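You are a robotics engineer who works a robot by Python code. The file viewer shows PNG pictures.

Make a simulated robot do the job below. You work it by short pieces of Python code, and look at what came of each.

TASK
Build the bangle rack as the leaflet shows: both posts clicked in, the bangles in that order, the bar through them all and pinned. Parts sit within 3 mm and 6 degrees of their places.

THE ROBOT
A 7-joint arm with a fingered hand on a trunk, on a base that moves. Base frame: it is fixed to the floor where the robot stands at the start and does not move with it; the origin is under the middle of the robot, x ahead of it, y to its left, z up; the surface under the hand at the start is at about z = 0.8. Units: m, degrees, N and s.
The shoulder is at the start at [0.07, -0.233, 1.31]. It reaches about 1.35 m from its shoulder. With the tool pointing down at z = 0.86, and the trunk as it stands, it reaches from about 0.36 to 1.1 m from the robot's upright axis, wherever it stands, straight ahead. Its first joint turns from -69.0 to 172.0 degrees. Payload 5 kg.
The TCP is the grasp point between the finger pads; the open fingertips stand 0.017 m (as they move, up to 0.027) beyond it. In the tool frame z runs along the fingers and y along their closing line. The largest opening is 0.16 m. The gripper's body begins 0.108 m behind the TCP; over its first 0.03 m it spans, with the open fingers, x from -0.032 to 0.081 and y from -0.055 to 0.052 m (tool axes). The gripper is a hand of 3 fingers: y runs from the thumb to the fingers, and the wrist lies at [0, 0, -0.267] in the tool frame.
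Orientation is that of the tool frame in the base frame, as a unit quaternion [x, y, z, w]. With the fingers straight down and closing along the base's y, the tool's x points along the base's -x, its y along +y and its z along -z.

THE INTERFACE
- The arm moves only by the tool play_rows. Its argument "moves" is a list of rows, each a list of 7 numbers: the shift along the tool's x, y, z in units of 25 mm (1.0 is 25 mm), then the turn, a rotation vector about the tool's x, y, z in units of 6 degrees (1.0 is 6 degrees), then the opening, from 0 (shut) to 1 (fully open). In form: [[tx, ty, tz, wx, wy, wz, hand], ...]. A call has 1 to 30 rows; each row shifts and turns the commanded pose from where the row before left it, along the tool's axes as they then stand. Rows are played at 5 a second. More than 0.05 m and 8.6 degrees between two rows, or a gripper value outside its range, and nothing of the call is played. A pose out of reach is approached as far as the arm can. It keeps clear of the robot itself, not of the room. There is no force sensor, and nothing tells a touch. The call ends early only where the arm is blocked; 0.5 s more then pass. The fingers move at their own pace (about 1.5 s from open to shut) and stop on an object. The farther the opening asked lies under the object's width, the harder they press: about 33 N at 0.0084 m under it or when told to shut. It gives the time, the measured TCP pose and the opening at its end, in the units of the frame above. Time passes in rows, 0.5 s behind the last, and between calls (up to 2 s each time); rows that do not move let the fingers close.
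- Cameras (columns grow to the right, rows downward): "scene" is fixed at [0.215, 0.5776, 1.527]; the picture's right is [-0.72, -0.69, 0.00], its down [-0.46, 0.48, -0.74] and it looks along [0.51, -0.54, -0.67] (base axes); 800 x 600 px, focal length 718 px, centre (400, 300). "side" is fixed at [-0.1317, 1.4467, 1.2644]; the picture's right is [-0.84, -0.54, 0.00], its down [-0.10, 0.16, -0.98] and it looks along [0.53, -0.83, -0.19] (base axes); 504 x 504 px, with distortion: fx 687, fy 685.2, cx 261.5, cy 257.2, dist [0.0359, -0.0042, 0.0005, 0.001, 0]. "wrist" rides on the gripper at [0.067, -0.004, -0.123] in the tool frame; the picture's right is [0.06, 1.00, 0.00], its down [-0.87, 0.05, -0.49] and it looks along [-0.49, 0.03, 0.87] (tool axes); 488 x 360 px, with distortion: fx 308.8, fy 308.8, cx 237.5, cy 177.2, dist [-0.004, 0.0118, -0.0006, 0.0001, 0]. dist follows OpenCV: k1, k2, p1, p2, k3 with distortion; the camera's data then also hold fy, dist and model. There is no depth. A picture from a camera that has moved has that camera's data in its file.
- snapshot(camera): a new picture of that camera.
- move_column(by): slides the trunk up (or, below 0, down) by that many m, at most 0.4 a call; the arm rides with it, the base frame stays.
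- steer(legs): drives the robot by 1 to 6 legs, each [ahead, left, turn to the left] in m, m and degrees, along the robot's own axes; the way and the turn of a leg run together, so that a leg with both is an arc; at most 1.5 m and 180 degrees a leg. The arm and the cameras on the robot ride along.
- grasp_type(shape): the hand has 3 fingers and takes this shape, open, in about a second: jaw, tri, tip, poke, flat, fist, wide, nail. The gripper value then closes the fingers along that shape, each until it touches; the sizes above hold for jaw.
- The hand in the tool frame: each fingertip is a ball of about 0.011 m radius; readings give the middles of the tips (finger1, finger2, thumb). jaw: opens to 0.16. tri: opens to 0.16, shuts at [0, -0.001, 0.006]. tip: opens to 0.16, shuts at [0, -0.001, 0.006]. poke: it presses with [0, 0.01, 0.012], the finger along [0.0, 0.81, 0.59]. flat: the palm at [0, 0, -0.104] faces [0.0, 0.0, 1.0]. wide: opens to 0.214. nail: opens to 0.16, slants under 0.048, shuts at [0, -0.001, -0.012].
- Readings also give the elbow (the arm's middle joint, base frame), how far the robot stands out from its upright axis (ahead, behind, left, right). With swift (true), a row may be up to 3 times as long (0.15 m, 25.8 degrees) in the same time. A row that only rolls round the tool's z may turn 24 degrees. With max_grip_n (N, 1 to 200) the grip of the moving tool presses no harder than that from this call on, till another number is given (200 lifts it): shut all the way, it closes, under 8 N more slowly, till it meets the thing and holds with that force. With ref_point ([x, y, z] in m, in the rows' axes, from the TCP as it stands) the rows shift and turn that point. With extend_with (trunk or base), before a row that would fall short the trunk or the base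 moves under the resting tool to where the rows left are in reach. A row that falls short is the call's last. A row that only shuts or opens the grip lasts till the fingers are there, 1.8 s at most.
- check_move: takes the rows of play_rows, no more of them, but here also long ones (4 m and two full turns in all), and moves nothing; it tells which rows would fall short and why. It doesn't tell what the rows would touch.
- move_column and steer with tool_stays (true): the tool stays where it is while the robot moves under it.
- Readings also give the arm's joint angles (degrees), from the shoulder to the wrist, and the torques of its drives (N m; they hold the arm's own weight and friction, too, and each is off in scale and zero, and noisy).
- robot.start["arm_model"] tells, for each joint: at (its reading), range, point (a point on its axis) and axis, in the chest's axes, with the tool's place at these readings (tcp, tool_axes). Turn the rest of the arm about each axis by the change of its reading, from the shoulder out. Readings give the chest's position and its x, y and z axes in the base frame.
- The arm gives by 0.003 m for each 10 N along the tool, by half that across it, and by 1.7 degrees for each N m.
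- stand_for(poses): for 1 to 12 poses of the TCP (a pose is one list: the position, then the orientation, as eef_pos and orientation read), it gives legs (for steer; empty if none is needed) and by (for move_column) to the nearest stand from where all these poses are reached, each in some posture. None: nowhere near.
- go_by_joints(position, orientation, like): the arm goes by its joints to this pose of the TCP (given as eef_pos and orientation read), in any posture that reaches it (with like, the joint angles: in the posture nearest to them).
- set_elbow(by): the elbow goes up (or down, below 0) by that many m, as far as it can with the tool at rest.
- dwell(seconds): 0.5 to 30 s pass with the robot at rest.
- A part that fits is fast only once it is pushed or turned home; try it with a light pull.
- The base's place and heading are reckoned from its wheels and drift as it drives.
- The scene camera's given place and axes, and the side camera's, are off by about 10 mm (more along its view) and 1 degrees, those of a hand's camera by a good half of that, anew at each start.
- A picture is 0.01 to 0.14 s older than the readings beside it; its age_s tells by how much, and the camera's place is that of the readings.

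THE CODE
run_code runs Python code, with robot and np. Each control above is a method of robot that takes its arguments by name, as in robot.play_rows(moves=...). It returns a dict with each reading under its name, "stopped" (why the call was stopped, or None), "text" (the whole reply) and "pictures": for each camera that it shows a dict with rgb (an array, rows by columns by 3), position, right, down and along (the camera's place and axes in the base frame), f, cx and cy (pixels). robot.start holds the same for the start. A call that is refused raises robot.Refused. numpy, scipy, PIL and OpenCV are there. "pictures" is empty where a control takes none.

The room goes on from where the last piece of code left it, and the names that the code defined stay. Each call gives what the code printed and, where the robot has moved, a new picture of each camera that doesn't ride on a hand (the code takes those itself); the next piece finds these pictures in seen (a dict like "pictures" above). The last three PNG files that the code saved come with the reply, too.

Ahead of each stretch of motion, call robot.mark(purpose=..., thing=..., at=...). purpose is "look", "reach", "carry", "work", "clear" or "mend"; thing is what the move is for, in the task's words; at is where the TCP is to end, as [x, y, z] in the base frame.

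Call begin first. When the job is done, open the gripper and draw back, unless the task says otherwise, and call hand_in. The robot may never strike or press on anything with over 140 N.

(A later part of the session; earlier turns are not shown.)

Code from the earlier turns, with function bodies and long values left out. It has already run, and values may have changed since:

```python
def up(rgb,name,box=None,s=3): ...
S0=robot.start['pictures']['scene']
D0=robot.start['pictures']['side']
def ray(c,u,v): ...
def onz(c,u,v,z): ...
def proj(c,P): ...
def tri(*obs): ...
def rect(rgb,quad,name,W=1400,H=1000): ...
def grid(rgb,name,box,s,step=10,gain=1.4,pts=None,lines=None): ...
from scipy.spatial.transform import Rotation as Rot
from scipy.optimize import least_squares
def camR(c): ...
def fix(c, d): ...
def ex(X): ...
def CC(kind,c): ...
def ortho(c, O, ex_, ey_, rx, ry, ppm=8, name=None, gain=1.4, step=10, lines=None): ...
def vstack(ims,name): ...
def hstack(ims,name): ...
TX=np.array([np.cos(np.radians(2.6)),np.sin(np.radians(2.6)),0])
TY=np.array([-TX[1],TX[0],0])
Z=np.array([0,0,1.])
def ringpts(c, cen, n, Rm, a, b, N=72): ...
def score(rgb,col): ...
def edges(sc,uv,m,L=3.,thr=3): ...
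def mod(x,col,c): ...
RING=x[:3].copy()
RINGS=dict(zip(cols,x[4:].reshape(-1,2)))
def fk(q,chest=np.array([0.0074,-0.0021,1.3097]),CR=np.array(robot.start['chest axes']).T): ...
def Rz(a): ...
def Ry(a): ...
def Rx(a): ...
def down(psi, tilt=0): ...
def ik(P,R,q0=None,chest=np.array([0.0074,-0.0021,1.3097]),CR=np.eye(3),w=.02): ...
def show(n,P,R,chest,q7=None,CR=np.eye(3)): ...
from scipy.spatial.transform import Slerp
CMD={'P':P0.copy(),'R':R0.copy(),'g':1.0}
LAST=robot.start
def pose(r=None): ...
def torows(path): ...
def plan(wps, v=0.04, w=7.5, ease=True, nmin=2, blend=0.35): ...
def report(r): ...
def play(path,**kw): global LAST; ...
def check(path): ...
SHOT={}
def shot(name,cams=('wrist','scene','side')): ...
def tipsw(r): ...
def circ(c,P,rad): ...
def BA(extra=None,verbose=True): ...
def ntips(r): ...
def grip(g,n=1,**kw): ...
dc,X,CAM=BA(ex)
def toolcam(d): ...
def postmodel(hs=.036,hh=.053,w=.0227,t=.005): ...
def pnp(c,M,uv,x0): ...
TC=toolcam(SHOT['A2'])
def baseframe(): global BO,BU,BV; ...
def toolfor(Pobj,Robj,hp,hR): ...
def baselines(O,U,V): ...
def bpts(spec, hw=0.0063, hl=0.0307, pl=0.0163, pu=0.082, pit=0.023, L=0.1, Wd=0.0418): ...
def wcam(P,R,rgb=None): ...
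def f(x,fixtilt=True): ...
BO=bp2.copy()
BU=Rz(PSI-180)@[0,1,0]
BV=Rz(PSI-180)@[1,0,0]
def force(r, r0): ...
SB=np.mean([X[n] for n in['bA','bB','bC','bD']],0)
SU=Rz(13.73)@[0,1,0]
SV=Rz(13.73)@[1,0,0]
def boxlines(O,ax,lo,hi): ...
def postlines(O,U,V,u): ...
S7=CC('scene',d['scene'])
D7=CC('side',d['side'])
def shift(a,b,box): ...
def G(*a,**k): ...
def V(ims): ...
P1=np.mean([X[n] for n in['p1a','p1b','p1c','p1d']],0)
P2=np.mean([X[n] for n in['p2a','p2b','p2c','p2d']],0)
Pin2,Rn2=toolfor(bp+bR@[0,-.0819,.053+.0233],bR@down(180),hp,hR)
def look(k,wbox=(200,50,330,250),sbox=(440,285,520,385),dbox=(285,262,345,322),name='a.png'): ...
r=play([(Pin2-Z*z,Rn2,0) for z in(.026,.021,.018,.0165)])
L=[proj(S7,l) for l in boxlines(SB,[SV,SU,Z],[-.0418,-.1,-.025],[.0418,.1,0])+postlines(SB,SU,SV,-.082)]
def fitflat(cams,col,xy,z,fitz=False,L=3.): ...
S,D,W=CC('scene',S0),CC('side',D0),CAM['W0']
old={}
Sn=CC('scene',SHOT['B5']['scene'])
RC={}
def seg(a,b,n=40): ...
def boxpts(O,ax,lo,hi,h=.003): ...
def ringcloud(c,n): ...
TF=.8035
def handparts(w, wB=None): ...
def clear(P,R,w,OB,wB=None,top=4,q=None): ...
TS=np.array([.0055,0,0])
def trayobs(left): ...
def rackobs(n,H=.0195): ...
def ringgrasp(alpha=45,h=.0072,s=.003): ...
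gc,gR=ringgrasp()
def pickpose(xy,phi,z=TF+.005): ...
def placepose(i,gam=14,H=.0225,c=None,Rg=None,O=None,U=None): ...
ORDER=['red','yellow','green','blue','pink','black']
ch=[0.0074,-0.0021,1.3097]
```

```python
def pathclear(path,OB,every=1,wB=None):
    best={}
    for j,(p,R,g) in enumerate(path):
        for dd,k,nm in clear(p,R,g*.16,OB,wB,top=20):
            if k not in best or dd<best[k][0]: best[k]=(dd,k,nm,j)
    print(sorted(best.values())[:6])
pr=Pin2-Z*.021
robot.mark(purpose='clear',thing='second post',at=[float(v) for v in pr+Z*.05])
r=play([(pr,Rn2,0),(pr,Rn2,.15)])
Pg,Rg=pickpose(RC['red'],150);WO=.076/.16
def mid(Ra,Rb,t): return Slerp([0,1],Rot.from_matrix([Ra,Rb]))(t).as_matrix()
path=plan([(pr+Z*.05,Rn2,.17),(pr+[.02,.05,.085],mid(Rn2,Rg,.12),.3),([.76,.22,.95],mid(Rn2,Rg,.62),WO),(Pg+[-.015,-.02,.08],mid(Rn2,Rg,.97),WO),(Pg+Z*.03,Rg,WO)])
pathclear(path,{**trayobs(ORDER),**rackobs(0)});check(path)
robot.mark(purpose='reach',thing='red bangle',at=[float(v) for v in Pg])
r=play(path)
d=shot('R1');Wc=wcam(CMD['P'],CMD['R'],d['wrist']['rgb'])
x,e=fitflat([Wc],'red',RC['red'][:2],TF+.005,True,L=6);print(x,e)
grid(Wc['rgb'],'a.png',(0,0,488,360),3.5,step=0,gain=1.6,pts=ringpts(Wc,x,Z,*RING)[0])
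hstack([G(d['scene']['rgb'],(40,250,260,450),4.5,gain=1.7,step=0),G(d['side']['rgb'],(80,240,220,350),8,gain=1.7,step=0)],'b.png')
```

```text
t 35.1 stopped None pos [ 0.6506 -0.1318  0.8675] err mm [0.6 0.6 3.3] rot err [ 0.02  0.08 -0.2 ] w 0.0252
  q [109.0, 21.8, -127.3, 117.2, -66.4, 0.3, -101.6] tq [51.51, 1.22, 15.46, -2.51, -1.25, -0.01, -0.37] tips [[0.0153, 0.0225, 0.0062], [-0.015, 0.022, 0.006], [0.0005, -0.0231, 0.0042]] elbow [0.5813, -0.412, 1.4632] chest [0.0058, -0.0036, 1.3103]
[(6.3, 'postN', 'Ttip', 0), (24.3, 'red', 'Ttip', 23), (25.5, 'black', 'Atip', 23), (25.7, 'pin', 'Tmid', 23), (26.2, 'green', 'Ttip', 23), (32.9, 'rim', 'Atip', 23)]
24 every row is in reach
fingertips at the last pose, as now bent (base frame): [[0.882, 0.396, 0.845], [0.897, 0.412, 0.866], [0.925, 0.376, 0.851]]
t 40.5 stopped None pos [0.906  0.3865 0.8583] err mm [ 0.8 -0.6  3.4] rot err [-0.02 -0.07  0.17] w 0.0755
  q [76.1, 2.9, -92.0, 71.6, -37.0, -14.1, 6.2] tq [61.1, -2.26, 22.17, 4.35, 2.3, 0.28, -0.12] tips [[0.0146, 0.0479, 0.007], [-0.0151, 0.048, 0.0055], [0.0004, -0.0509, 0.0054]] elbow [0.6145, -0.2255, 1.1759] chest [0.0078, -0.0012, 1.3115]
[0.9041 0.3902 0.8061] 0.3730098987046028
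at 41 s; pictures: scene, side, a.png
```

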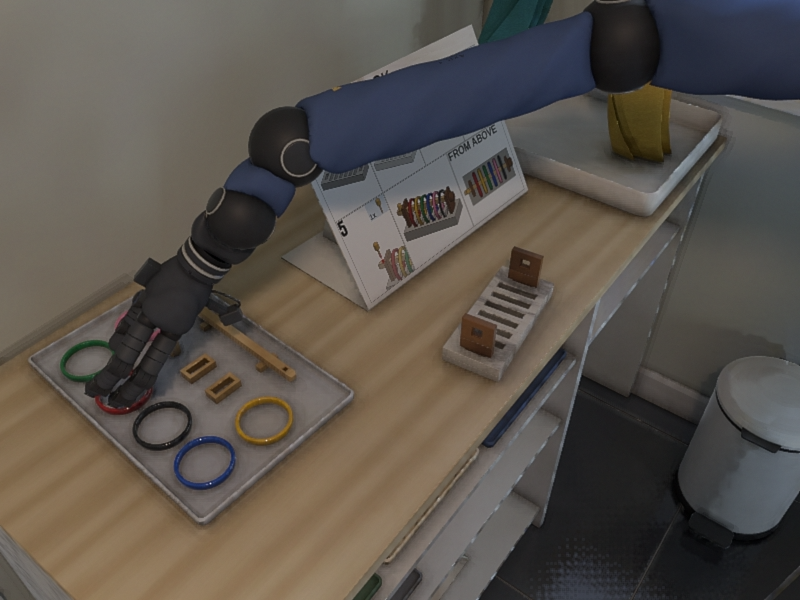

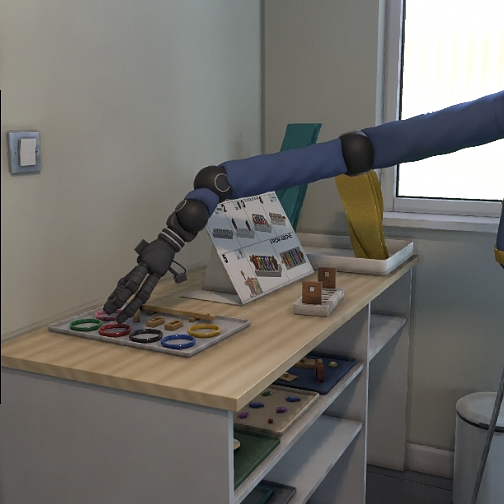

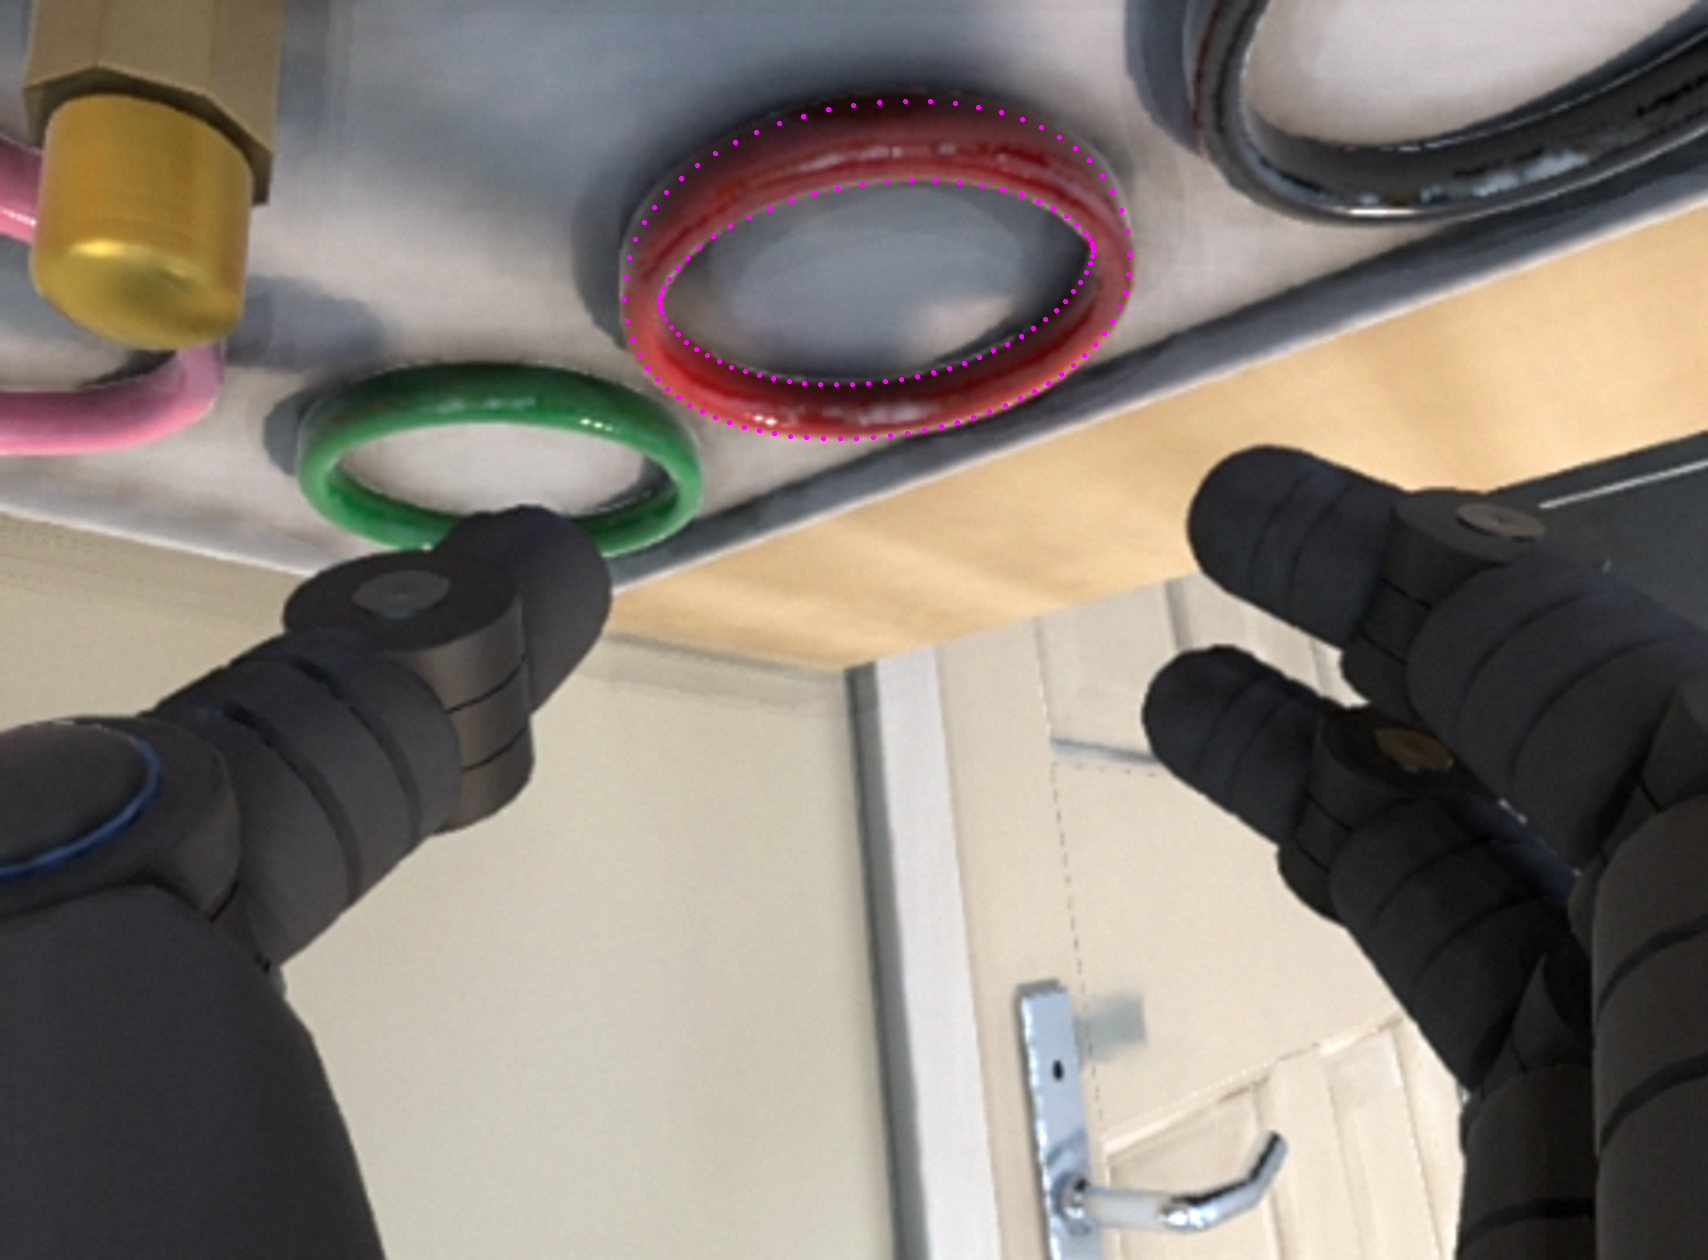

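```python
Pg,Rg=pickpose(x,150,x[2]+.0003)
r=play(plan([(Pg+Z*.012,Rg,WO),(Pg,Rg,WO)],v=.012))
d=shot('R2');Wc=wcam(CMD['P'],CMD['R'],d['wrist']['rgb'])
x,e=fitflat([Wc],'red',x[:2],x[2],True,L=4);print(x,e,force(r,SHOT['R1']['r']))
def tipinfo(x):
    t=np.array(LAST['fingertips']);t[:,0]=[.015,-.015,0];t[:,2]=[.006,.006,.005]
    T=CMD['P']+t@CMD['R'].T-x;F=CMD['R']@gR
    print('tips in ring frame (d,e,n) mm',(T@F*1e3).round(1).tolist())
tipinfo(x)
grid(Wc['rgb'],'a.png',(60,0,440,260),4.5,step=0,gain=1.8,pts=ringpts(Wc,x,Z,*RING)[0])
hstack([G(d['scene']['rgb'],(60,300,210,450),6,gain=1.9,step=0),G(d['side']['rgb'],(85,270,185,350),11,gain=1.9,step=0)],'b.png')
```

```text
t 41.9 stopped None pos [0.905  0.388  0.8276] err mm [ 1.  -0.4  4.8] rot err [-0.25 -0.66  0.02] w 0.0752
  q [74.2, 2.4, -93.0, 70.0, -34.8, -14.5, 4.1] tq [56.97, -2.38, 17.01, 1.59, 0.36, 0.55, 0.15] tips [[0.0146, 0.0479, 0.007], [-0.0151, 0.048, 0.0055], [-0.0002, -0.0491, 0.0048]] elbow [0.6117, -0.2207, 1.1574] chest [0.0058, -0.0019, 1.3112]
[0.903  0.3904 0.8046] 0.4279372036839493 [-0.6 -1.5  8.9]
tips in ring frame (d,e,n) mm [[47.9, 2.2, 9.5], [43.0, -18.9, 30.3], [-50.3, 3.1, 8.5]]
at 42 s; pictures: scene, side, a.png, b.png
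```

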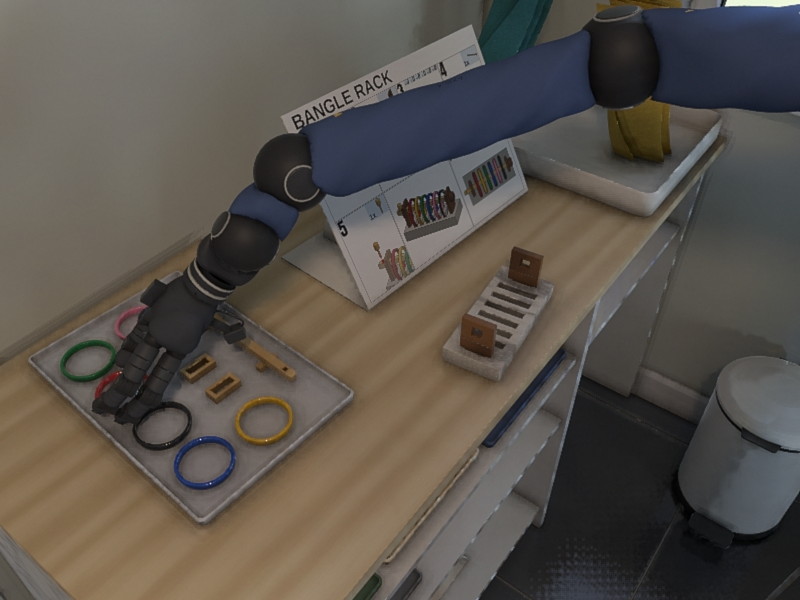

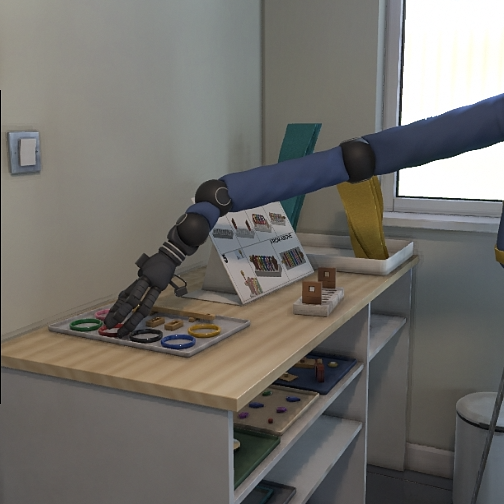

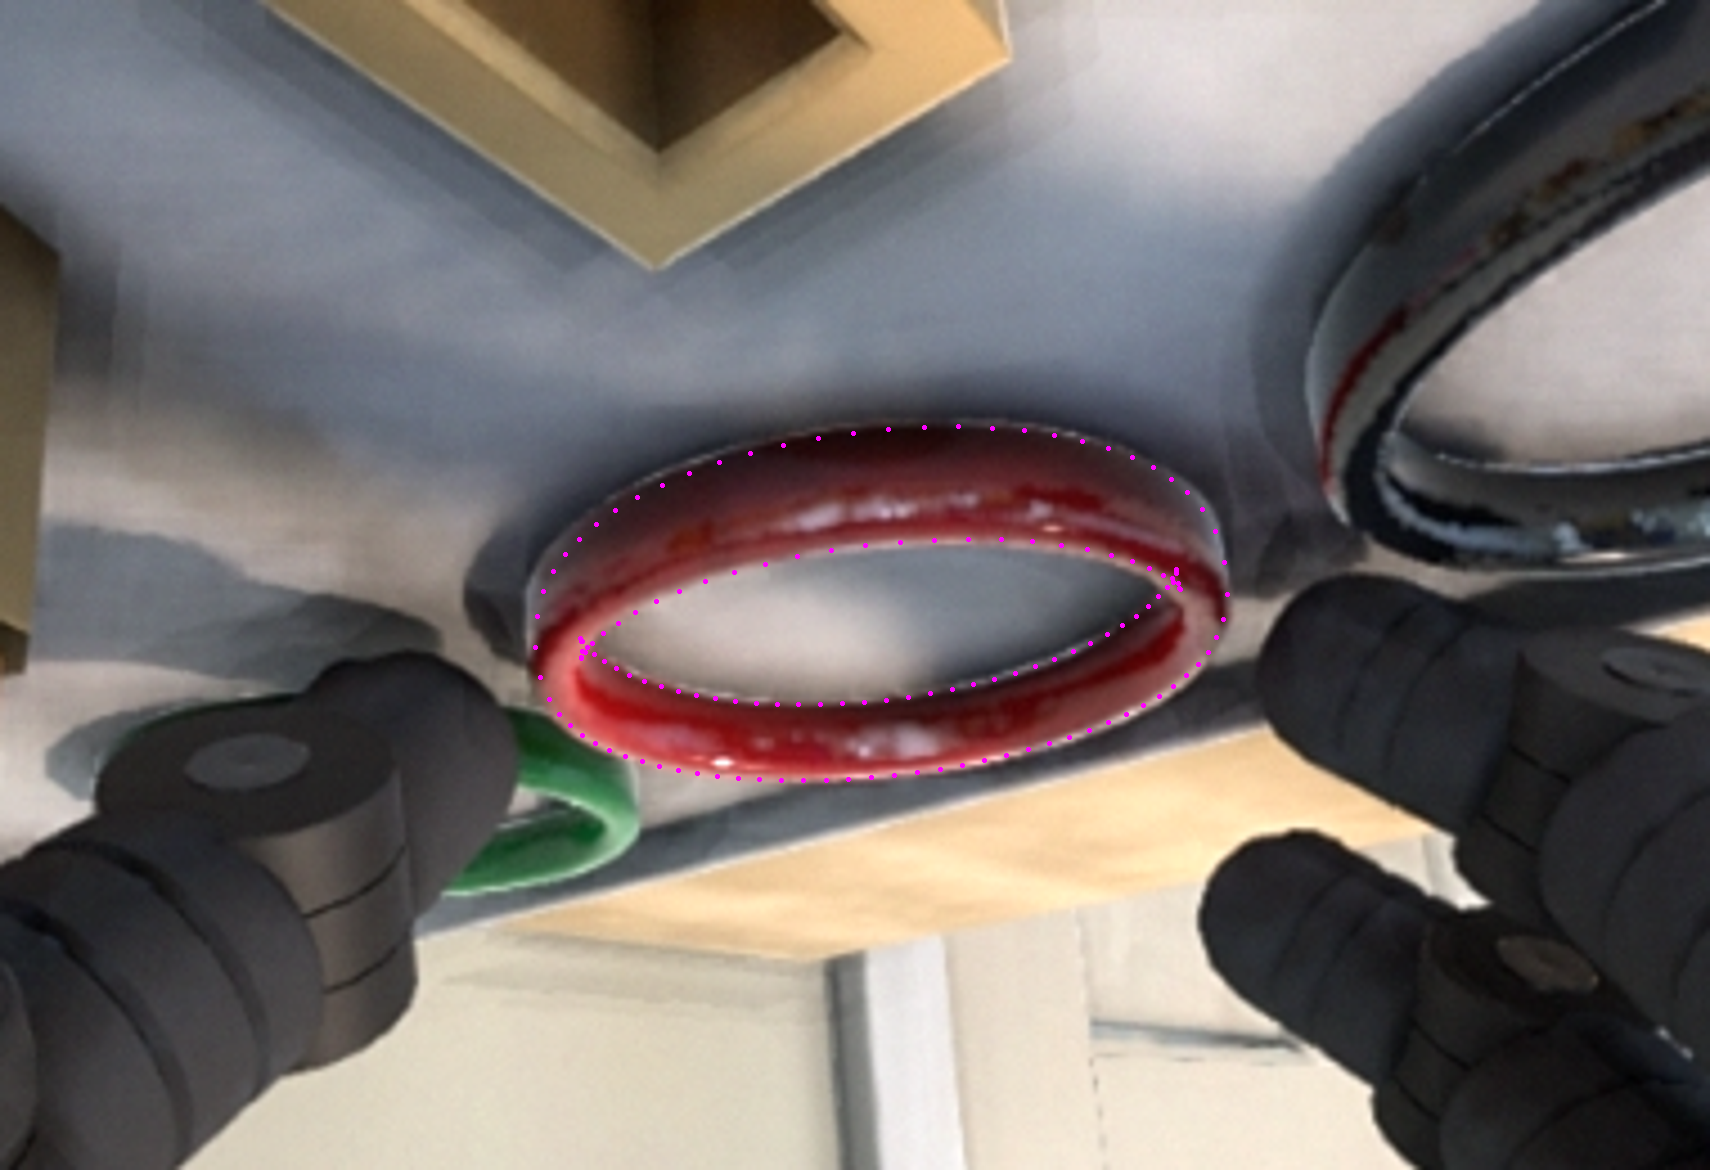

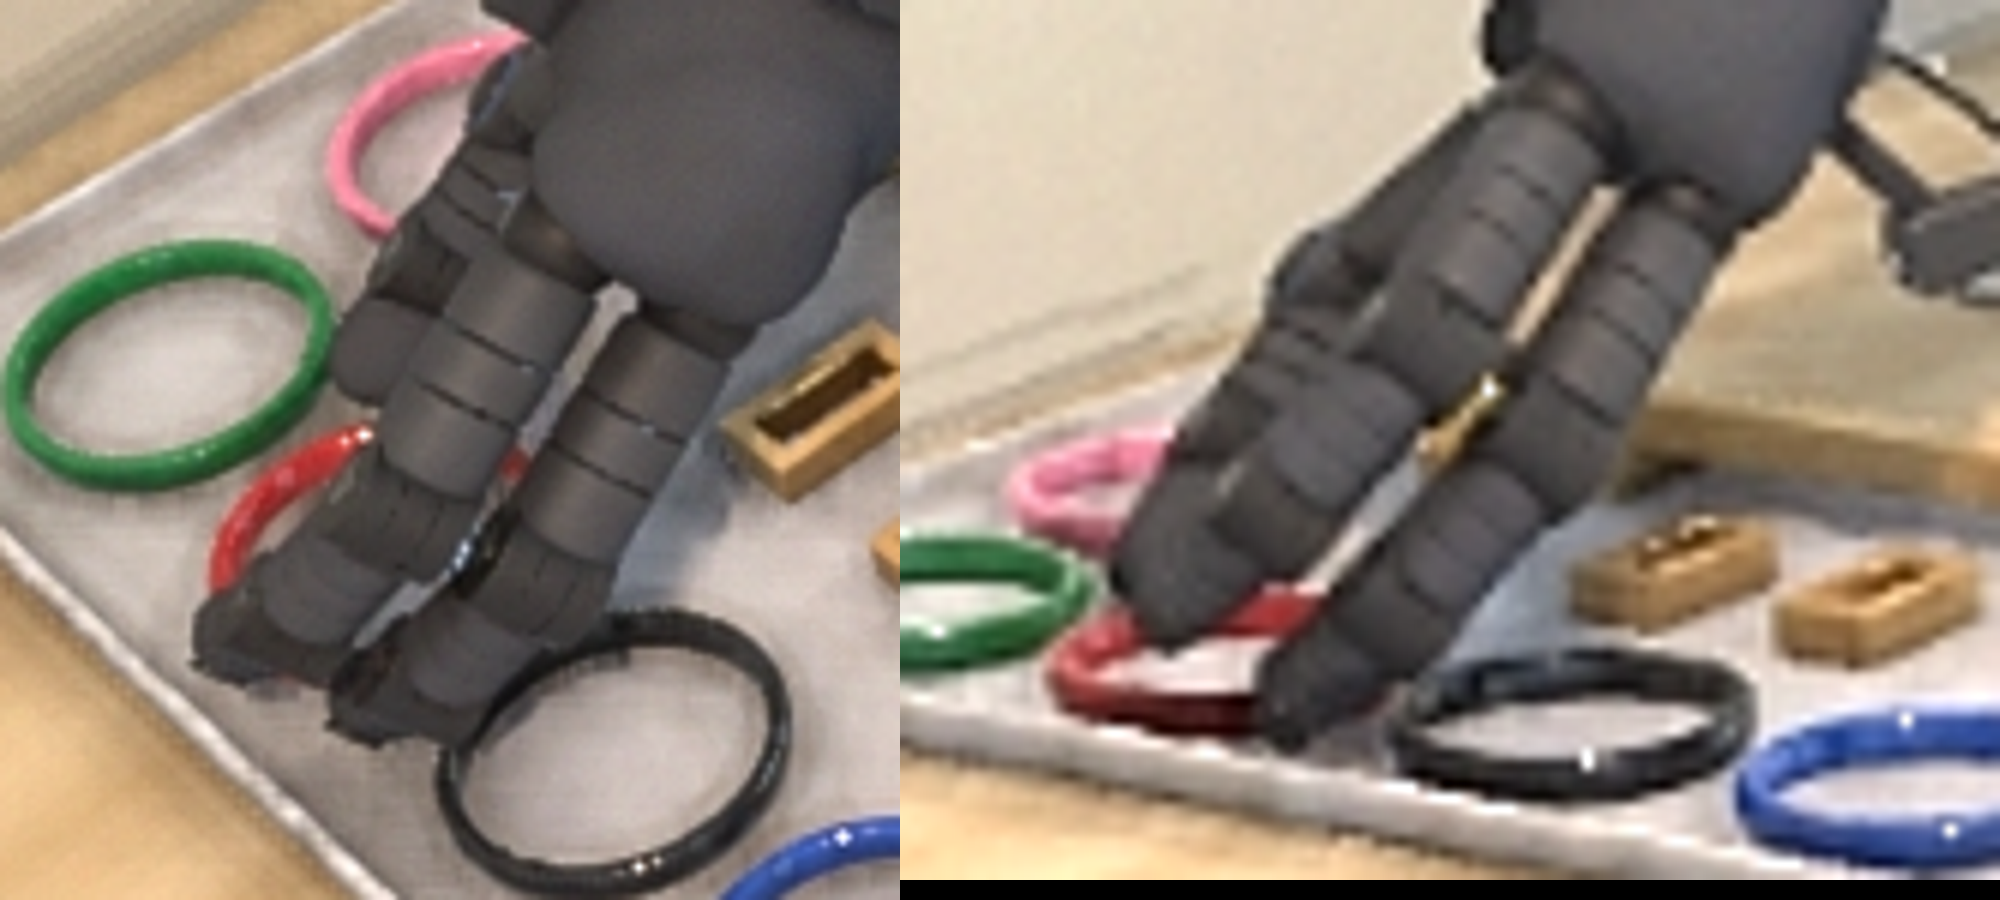

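```python
Pg=Pg+Z*.001;GC=.057/.16
r=play([(Pg,Rg,GC)]*5,max_grip_n=8)
d=shot('R3',('wrist',))
grid(d['wrist']['rgb'],'a.png',(60,40,440,260),4.5,step=0,gain=1.8)
```

```text
t 43.4 stopped None pos [0.9054 0.3879 0.8268] err mm [ 1.4 -0.5  3. ] rot err [-0.15 -0.38  0.14] w 0.0601
  q [74.2, 2.4, -92.9, 70.0, -35.0, -14.2, 4.2] tq [56.19, -3.26, 20.53, 3.98, 0.91, 1.03, 0.2] tips [[0.0149, 0.0418, 0.0073], [-0.015, 0.0337, 0.0047], [-0.0002, -0.0442, 0.0048]] elbow [0.6117, -0.2207, 1.1574] chest [0.0065, -0.0024, 1.3118]
at 43 s; pictures: scene, side, a.png
```

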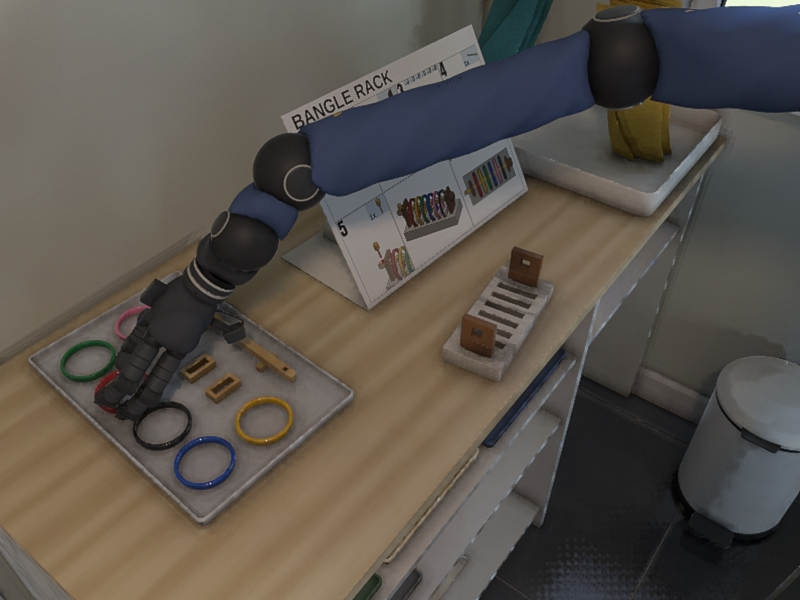

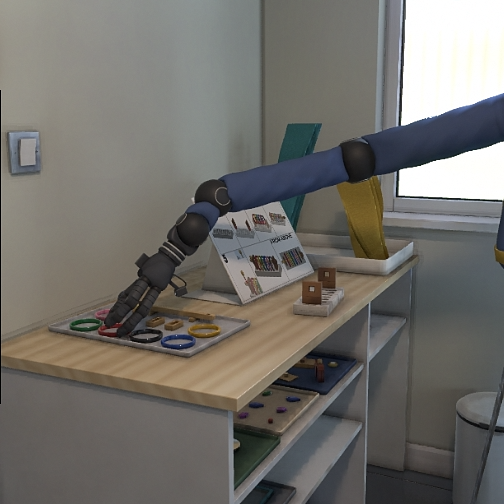

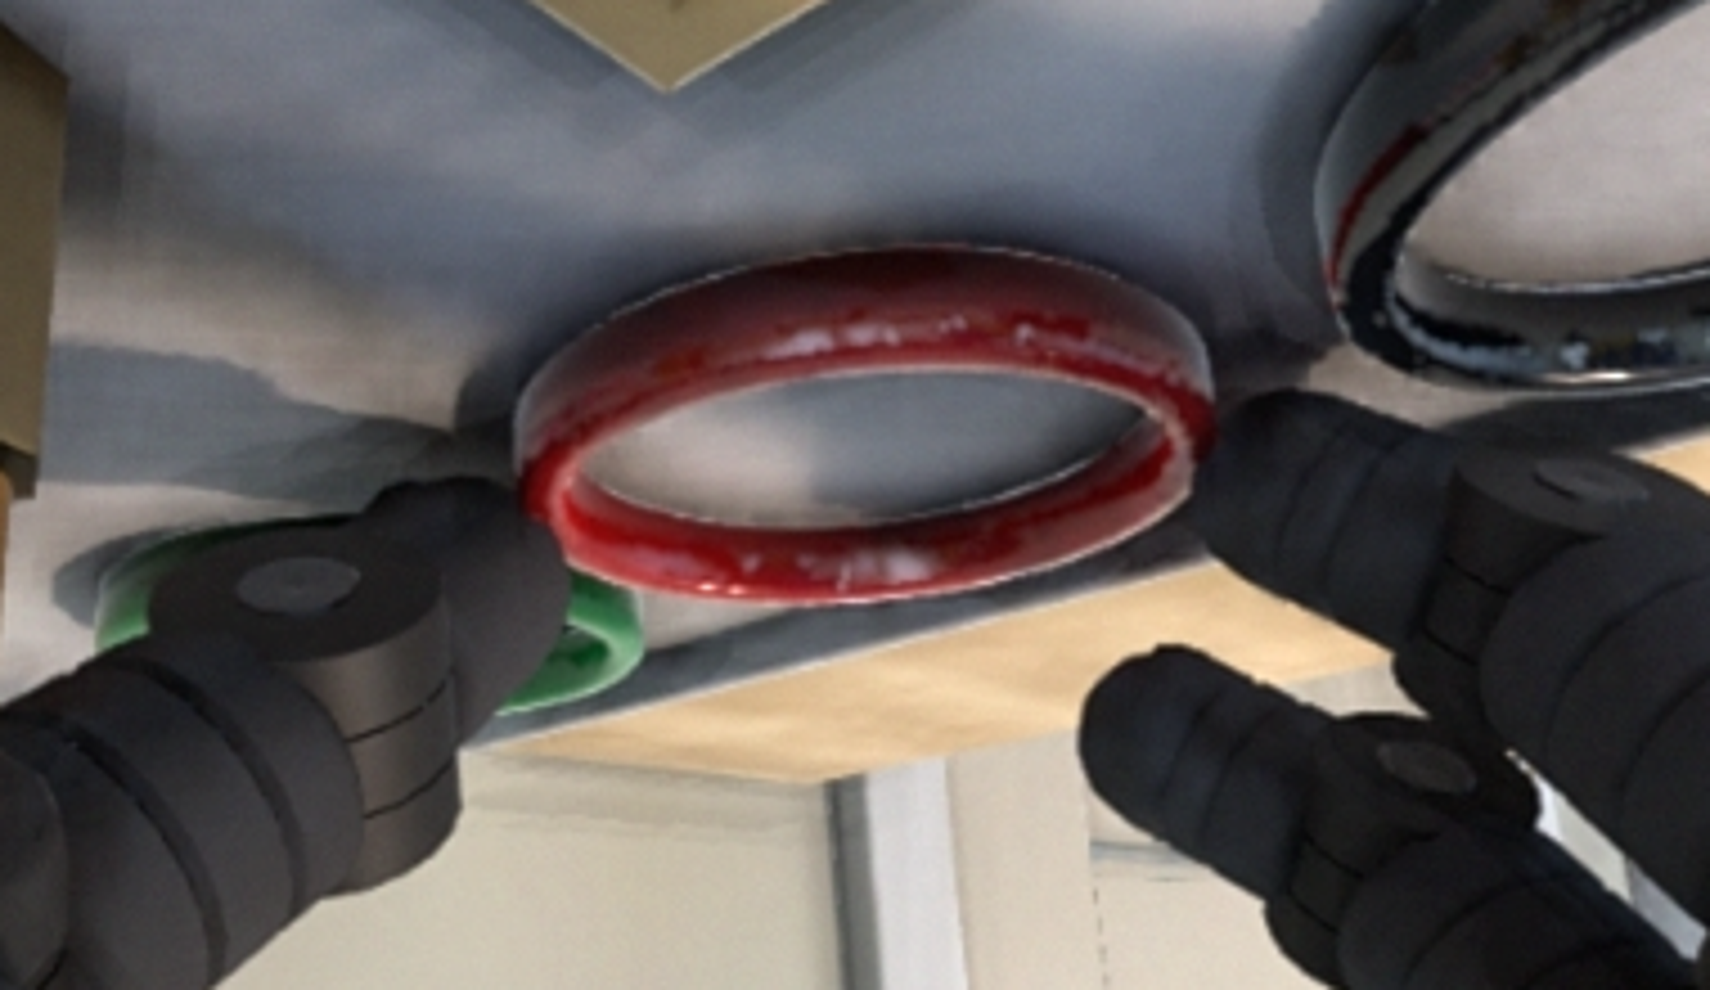

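```python
robot.mark(purpose='carry',thing='red bangle',at=[float(v) for v in placepose(0)[0]])
r=play([(Pg+Z*z,Rg,GC) for z in(.003,.008,.015)])
d=shot('R4',('wrist',))
def fitheld(c,col,cen,n,L=5,mask=None,verbose=True):
    n=np.array(n,float);a=np.cross(n,[.3,.9,.1]);a/=np.linalg.norm(a);b=np.cross(n,a)
    x=np.r_[cen,0,0];sc=score(c['rgb'],col)
    m_=lambda x:ringpts(c,x[:3],n+a*x[3]+b*x[4],*RING,N=120)
    for it in range(6):
        q,ok=edges(sc,*m_(x),L=L if it<3 else 2.,thr=2)
        if mask is not None: ok&=mask(q)
        def r(y):
            uv,m=m_(y);return ((uv-q)*m).sum(1)[ok]
        s=least_squares(r,x,loss='cauchy',f_scale=.6,x_scale=[1e-3]*3+[.02]*2);x=s.x
    nn=n+a*x[3]+b*x[4];nn/=np.linalg.norm(nn)
    if verbose: print('ring cen',(x[:3]*1e3).round(1),'n',nn,'rel to plan (d,e,n) mm',((x[:3]-gc)@gR*1e3).round(1),'tilt',np.degrees(nn@gR[:,:2]).round(1),'med',np.median(abs(s.fun)).round(2),ok.sum())
    return x[:3],nn
def tcam(d): return {**TC,'rgb':d['wrist']['rgb']}
for k in('R3','R4'): c_,n_=fitheld(tcam(SHOT[k]),'red',gc-gR[:,2]*.002,gR[:,2])
grid(d['wrist']['rgb'],'a.png',(60,40,440,260),4.5,step=0,gain=1.8,pts=ringpts(TC,c_,n_,*RING)[0])
```

```text
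t 44.5 stopped None pos [0.9051 0.3885 0.8413] err mm [1.1 0.1 2.5] rot err [-0.14 -0.08  0.08] w 0.0556
  q [74.8, 2.6, -92.2, 70.8, -36.1, -14.3, 4.9] tq [61.47, -1.32, 21.71, 1.82, 1.96, 0.32, -0.04] tips [[0.016, 0.0375, 0.0055], [-0.0153, 0.0379, 0.0064], [0.0001, -0.0404, 0.0058]] elbow [0.613, -0.221, 1.1616] chest [0.0069, -0.0021, 1.3118]
ring cen [11.6 -1.4 13.7] n [-0.6886  0.1177 -0.7155] rel to plan (d,e,n) mm [-0.1  0.2 -1.6] tilt [-0.4  0.3] med 0.47 226
ring cen [10.   0.7 25.2] n [-0.7234  0.1879 -0.6644] rel to plan (d,e,n) mm [ 1.8 -9.2 -8.4] tilt [ 3.3 -3.6] med 0.71 77
at 44 s; pictures: scene, side, a.png
```

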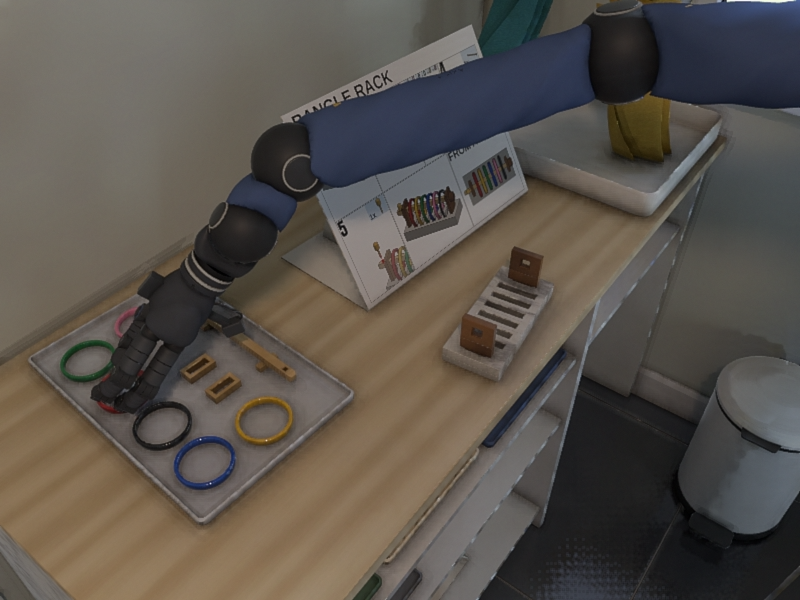

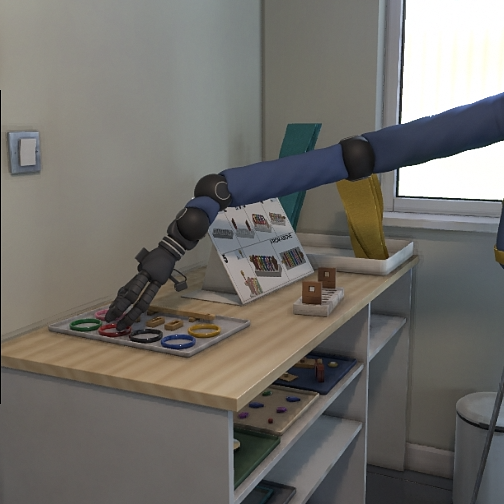

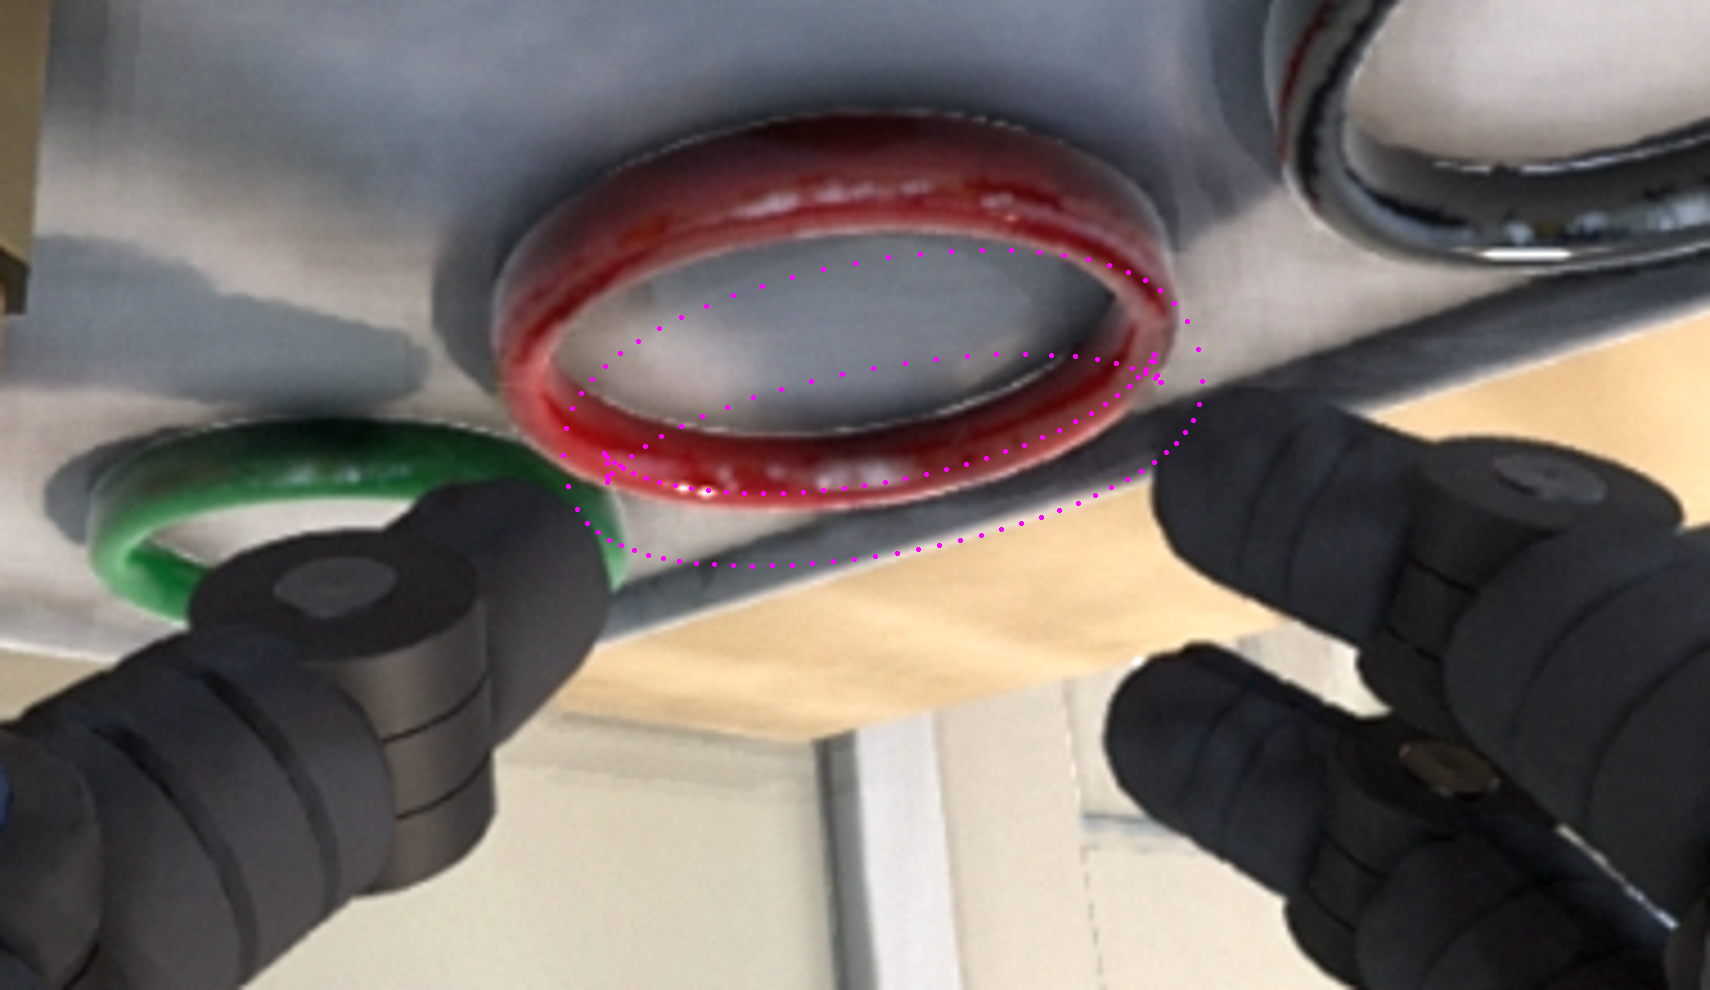

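```python
d=shot('R4')
ims=[]
for k in('R1','R2'):
    dd=SHOT[k];s_=CC('scene',dd['scene']);d_=CC('side',dd['side']);T=ntips(dd['r'])
    ims.append(V([G(s_['rgb'],(80,365,160,435),11,gain=2.3,step=10,lines=[circ(s_,t,.011) for t in T[:2]]),G(d_['rgb'],(96,296,151,346),16,gain=2.3,step=10,lines=[circ(d_,t,.011) for t in T[:2]])]))
hstack(ims,'a.png')
hstack([G(SHOT[k]['wrist']['rgb'],(90,110,200,210),8,gain=3,step=10) for k in('R2','R3')],'b.png')
hstack([G(SHOT[k]['wrist']['rgb'],(310,90,420,190),8,gain=3.5,step=10) for k in('R2','R3')],'c.png')
```

```text
at 44 s; pictures: a.png, b.png, c.png
```

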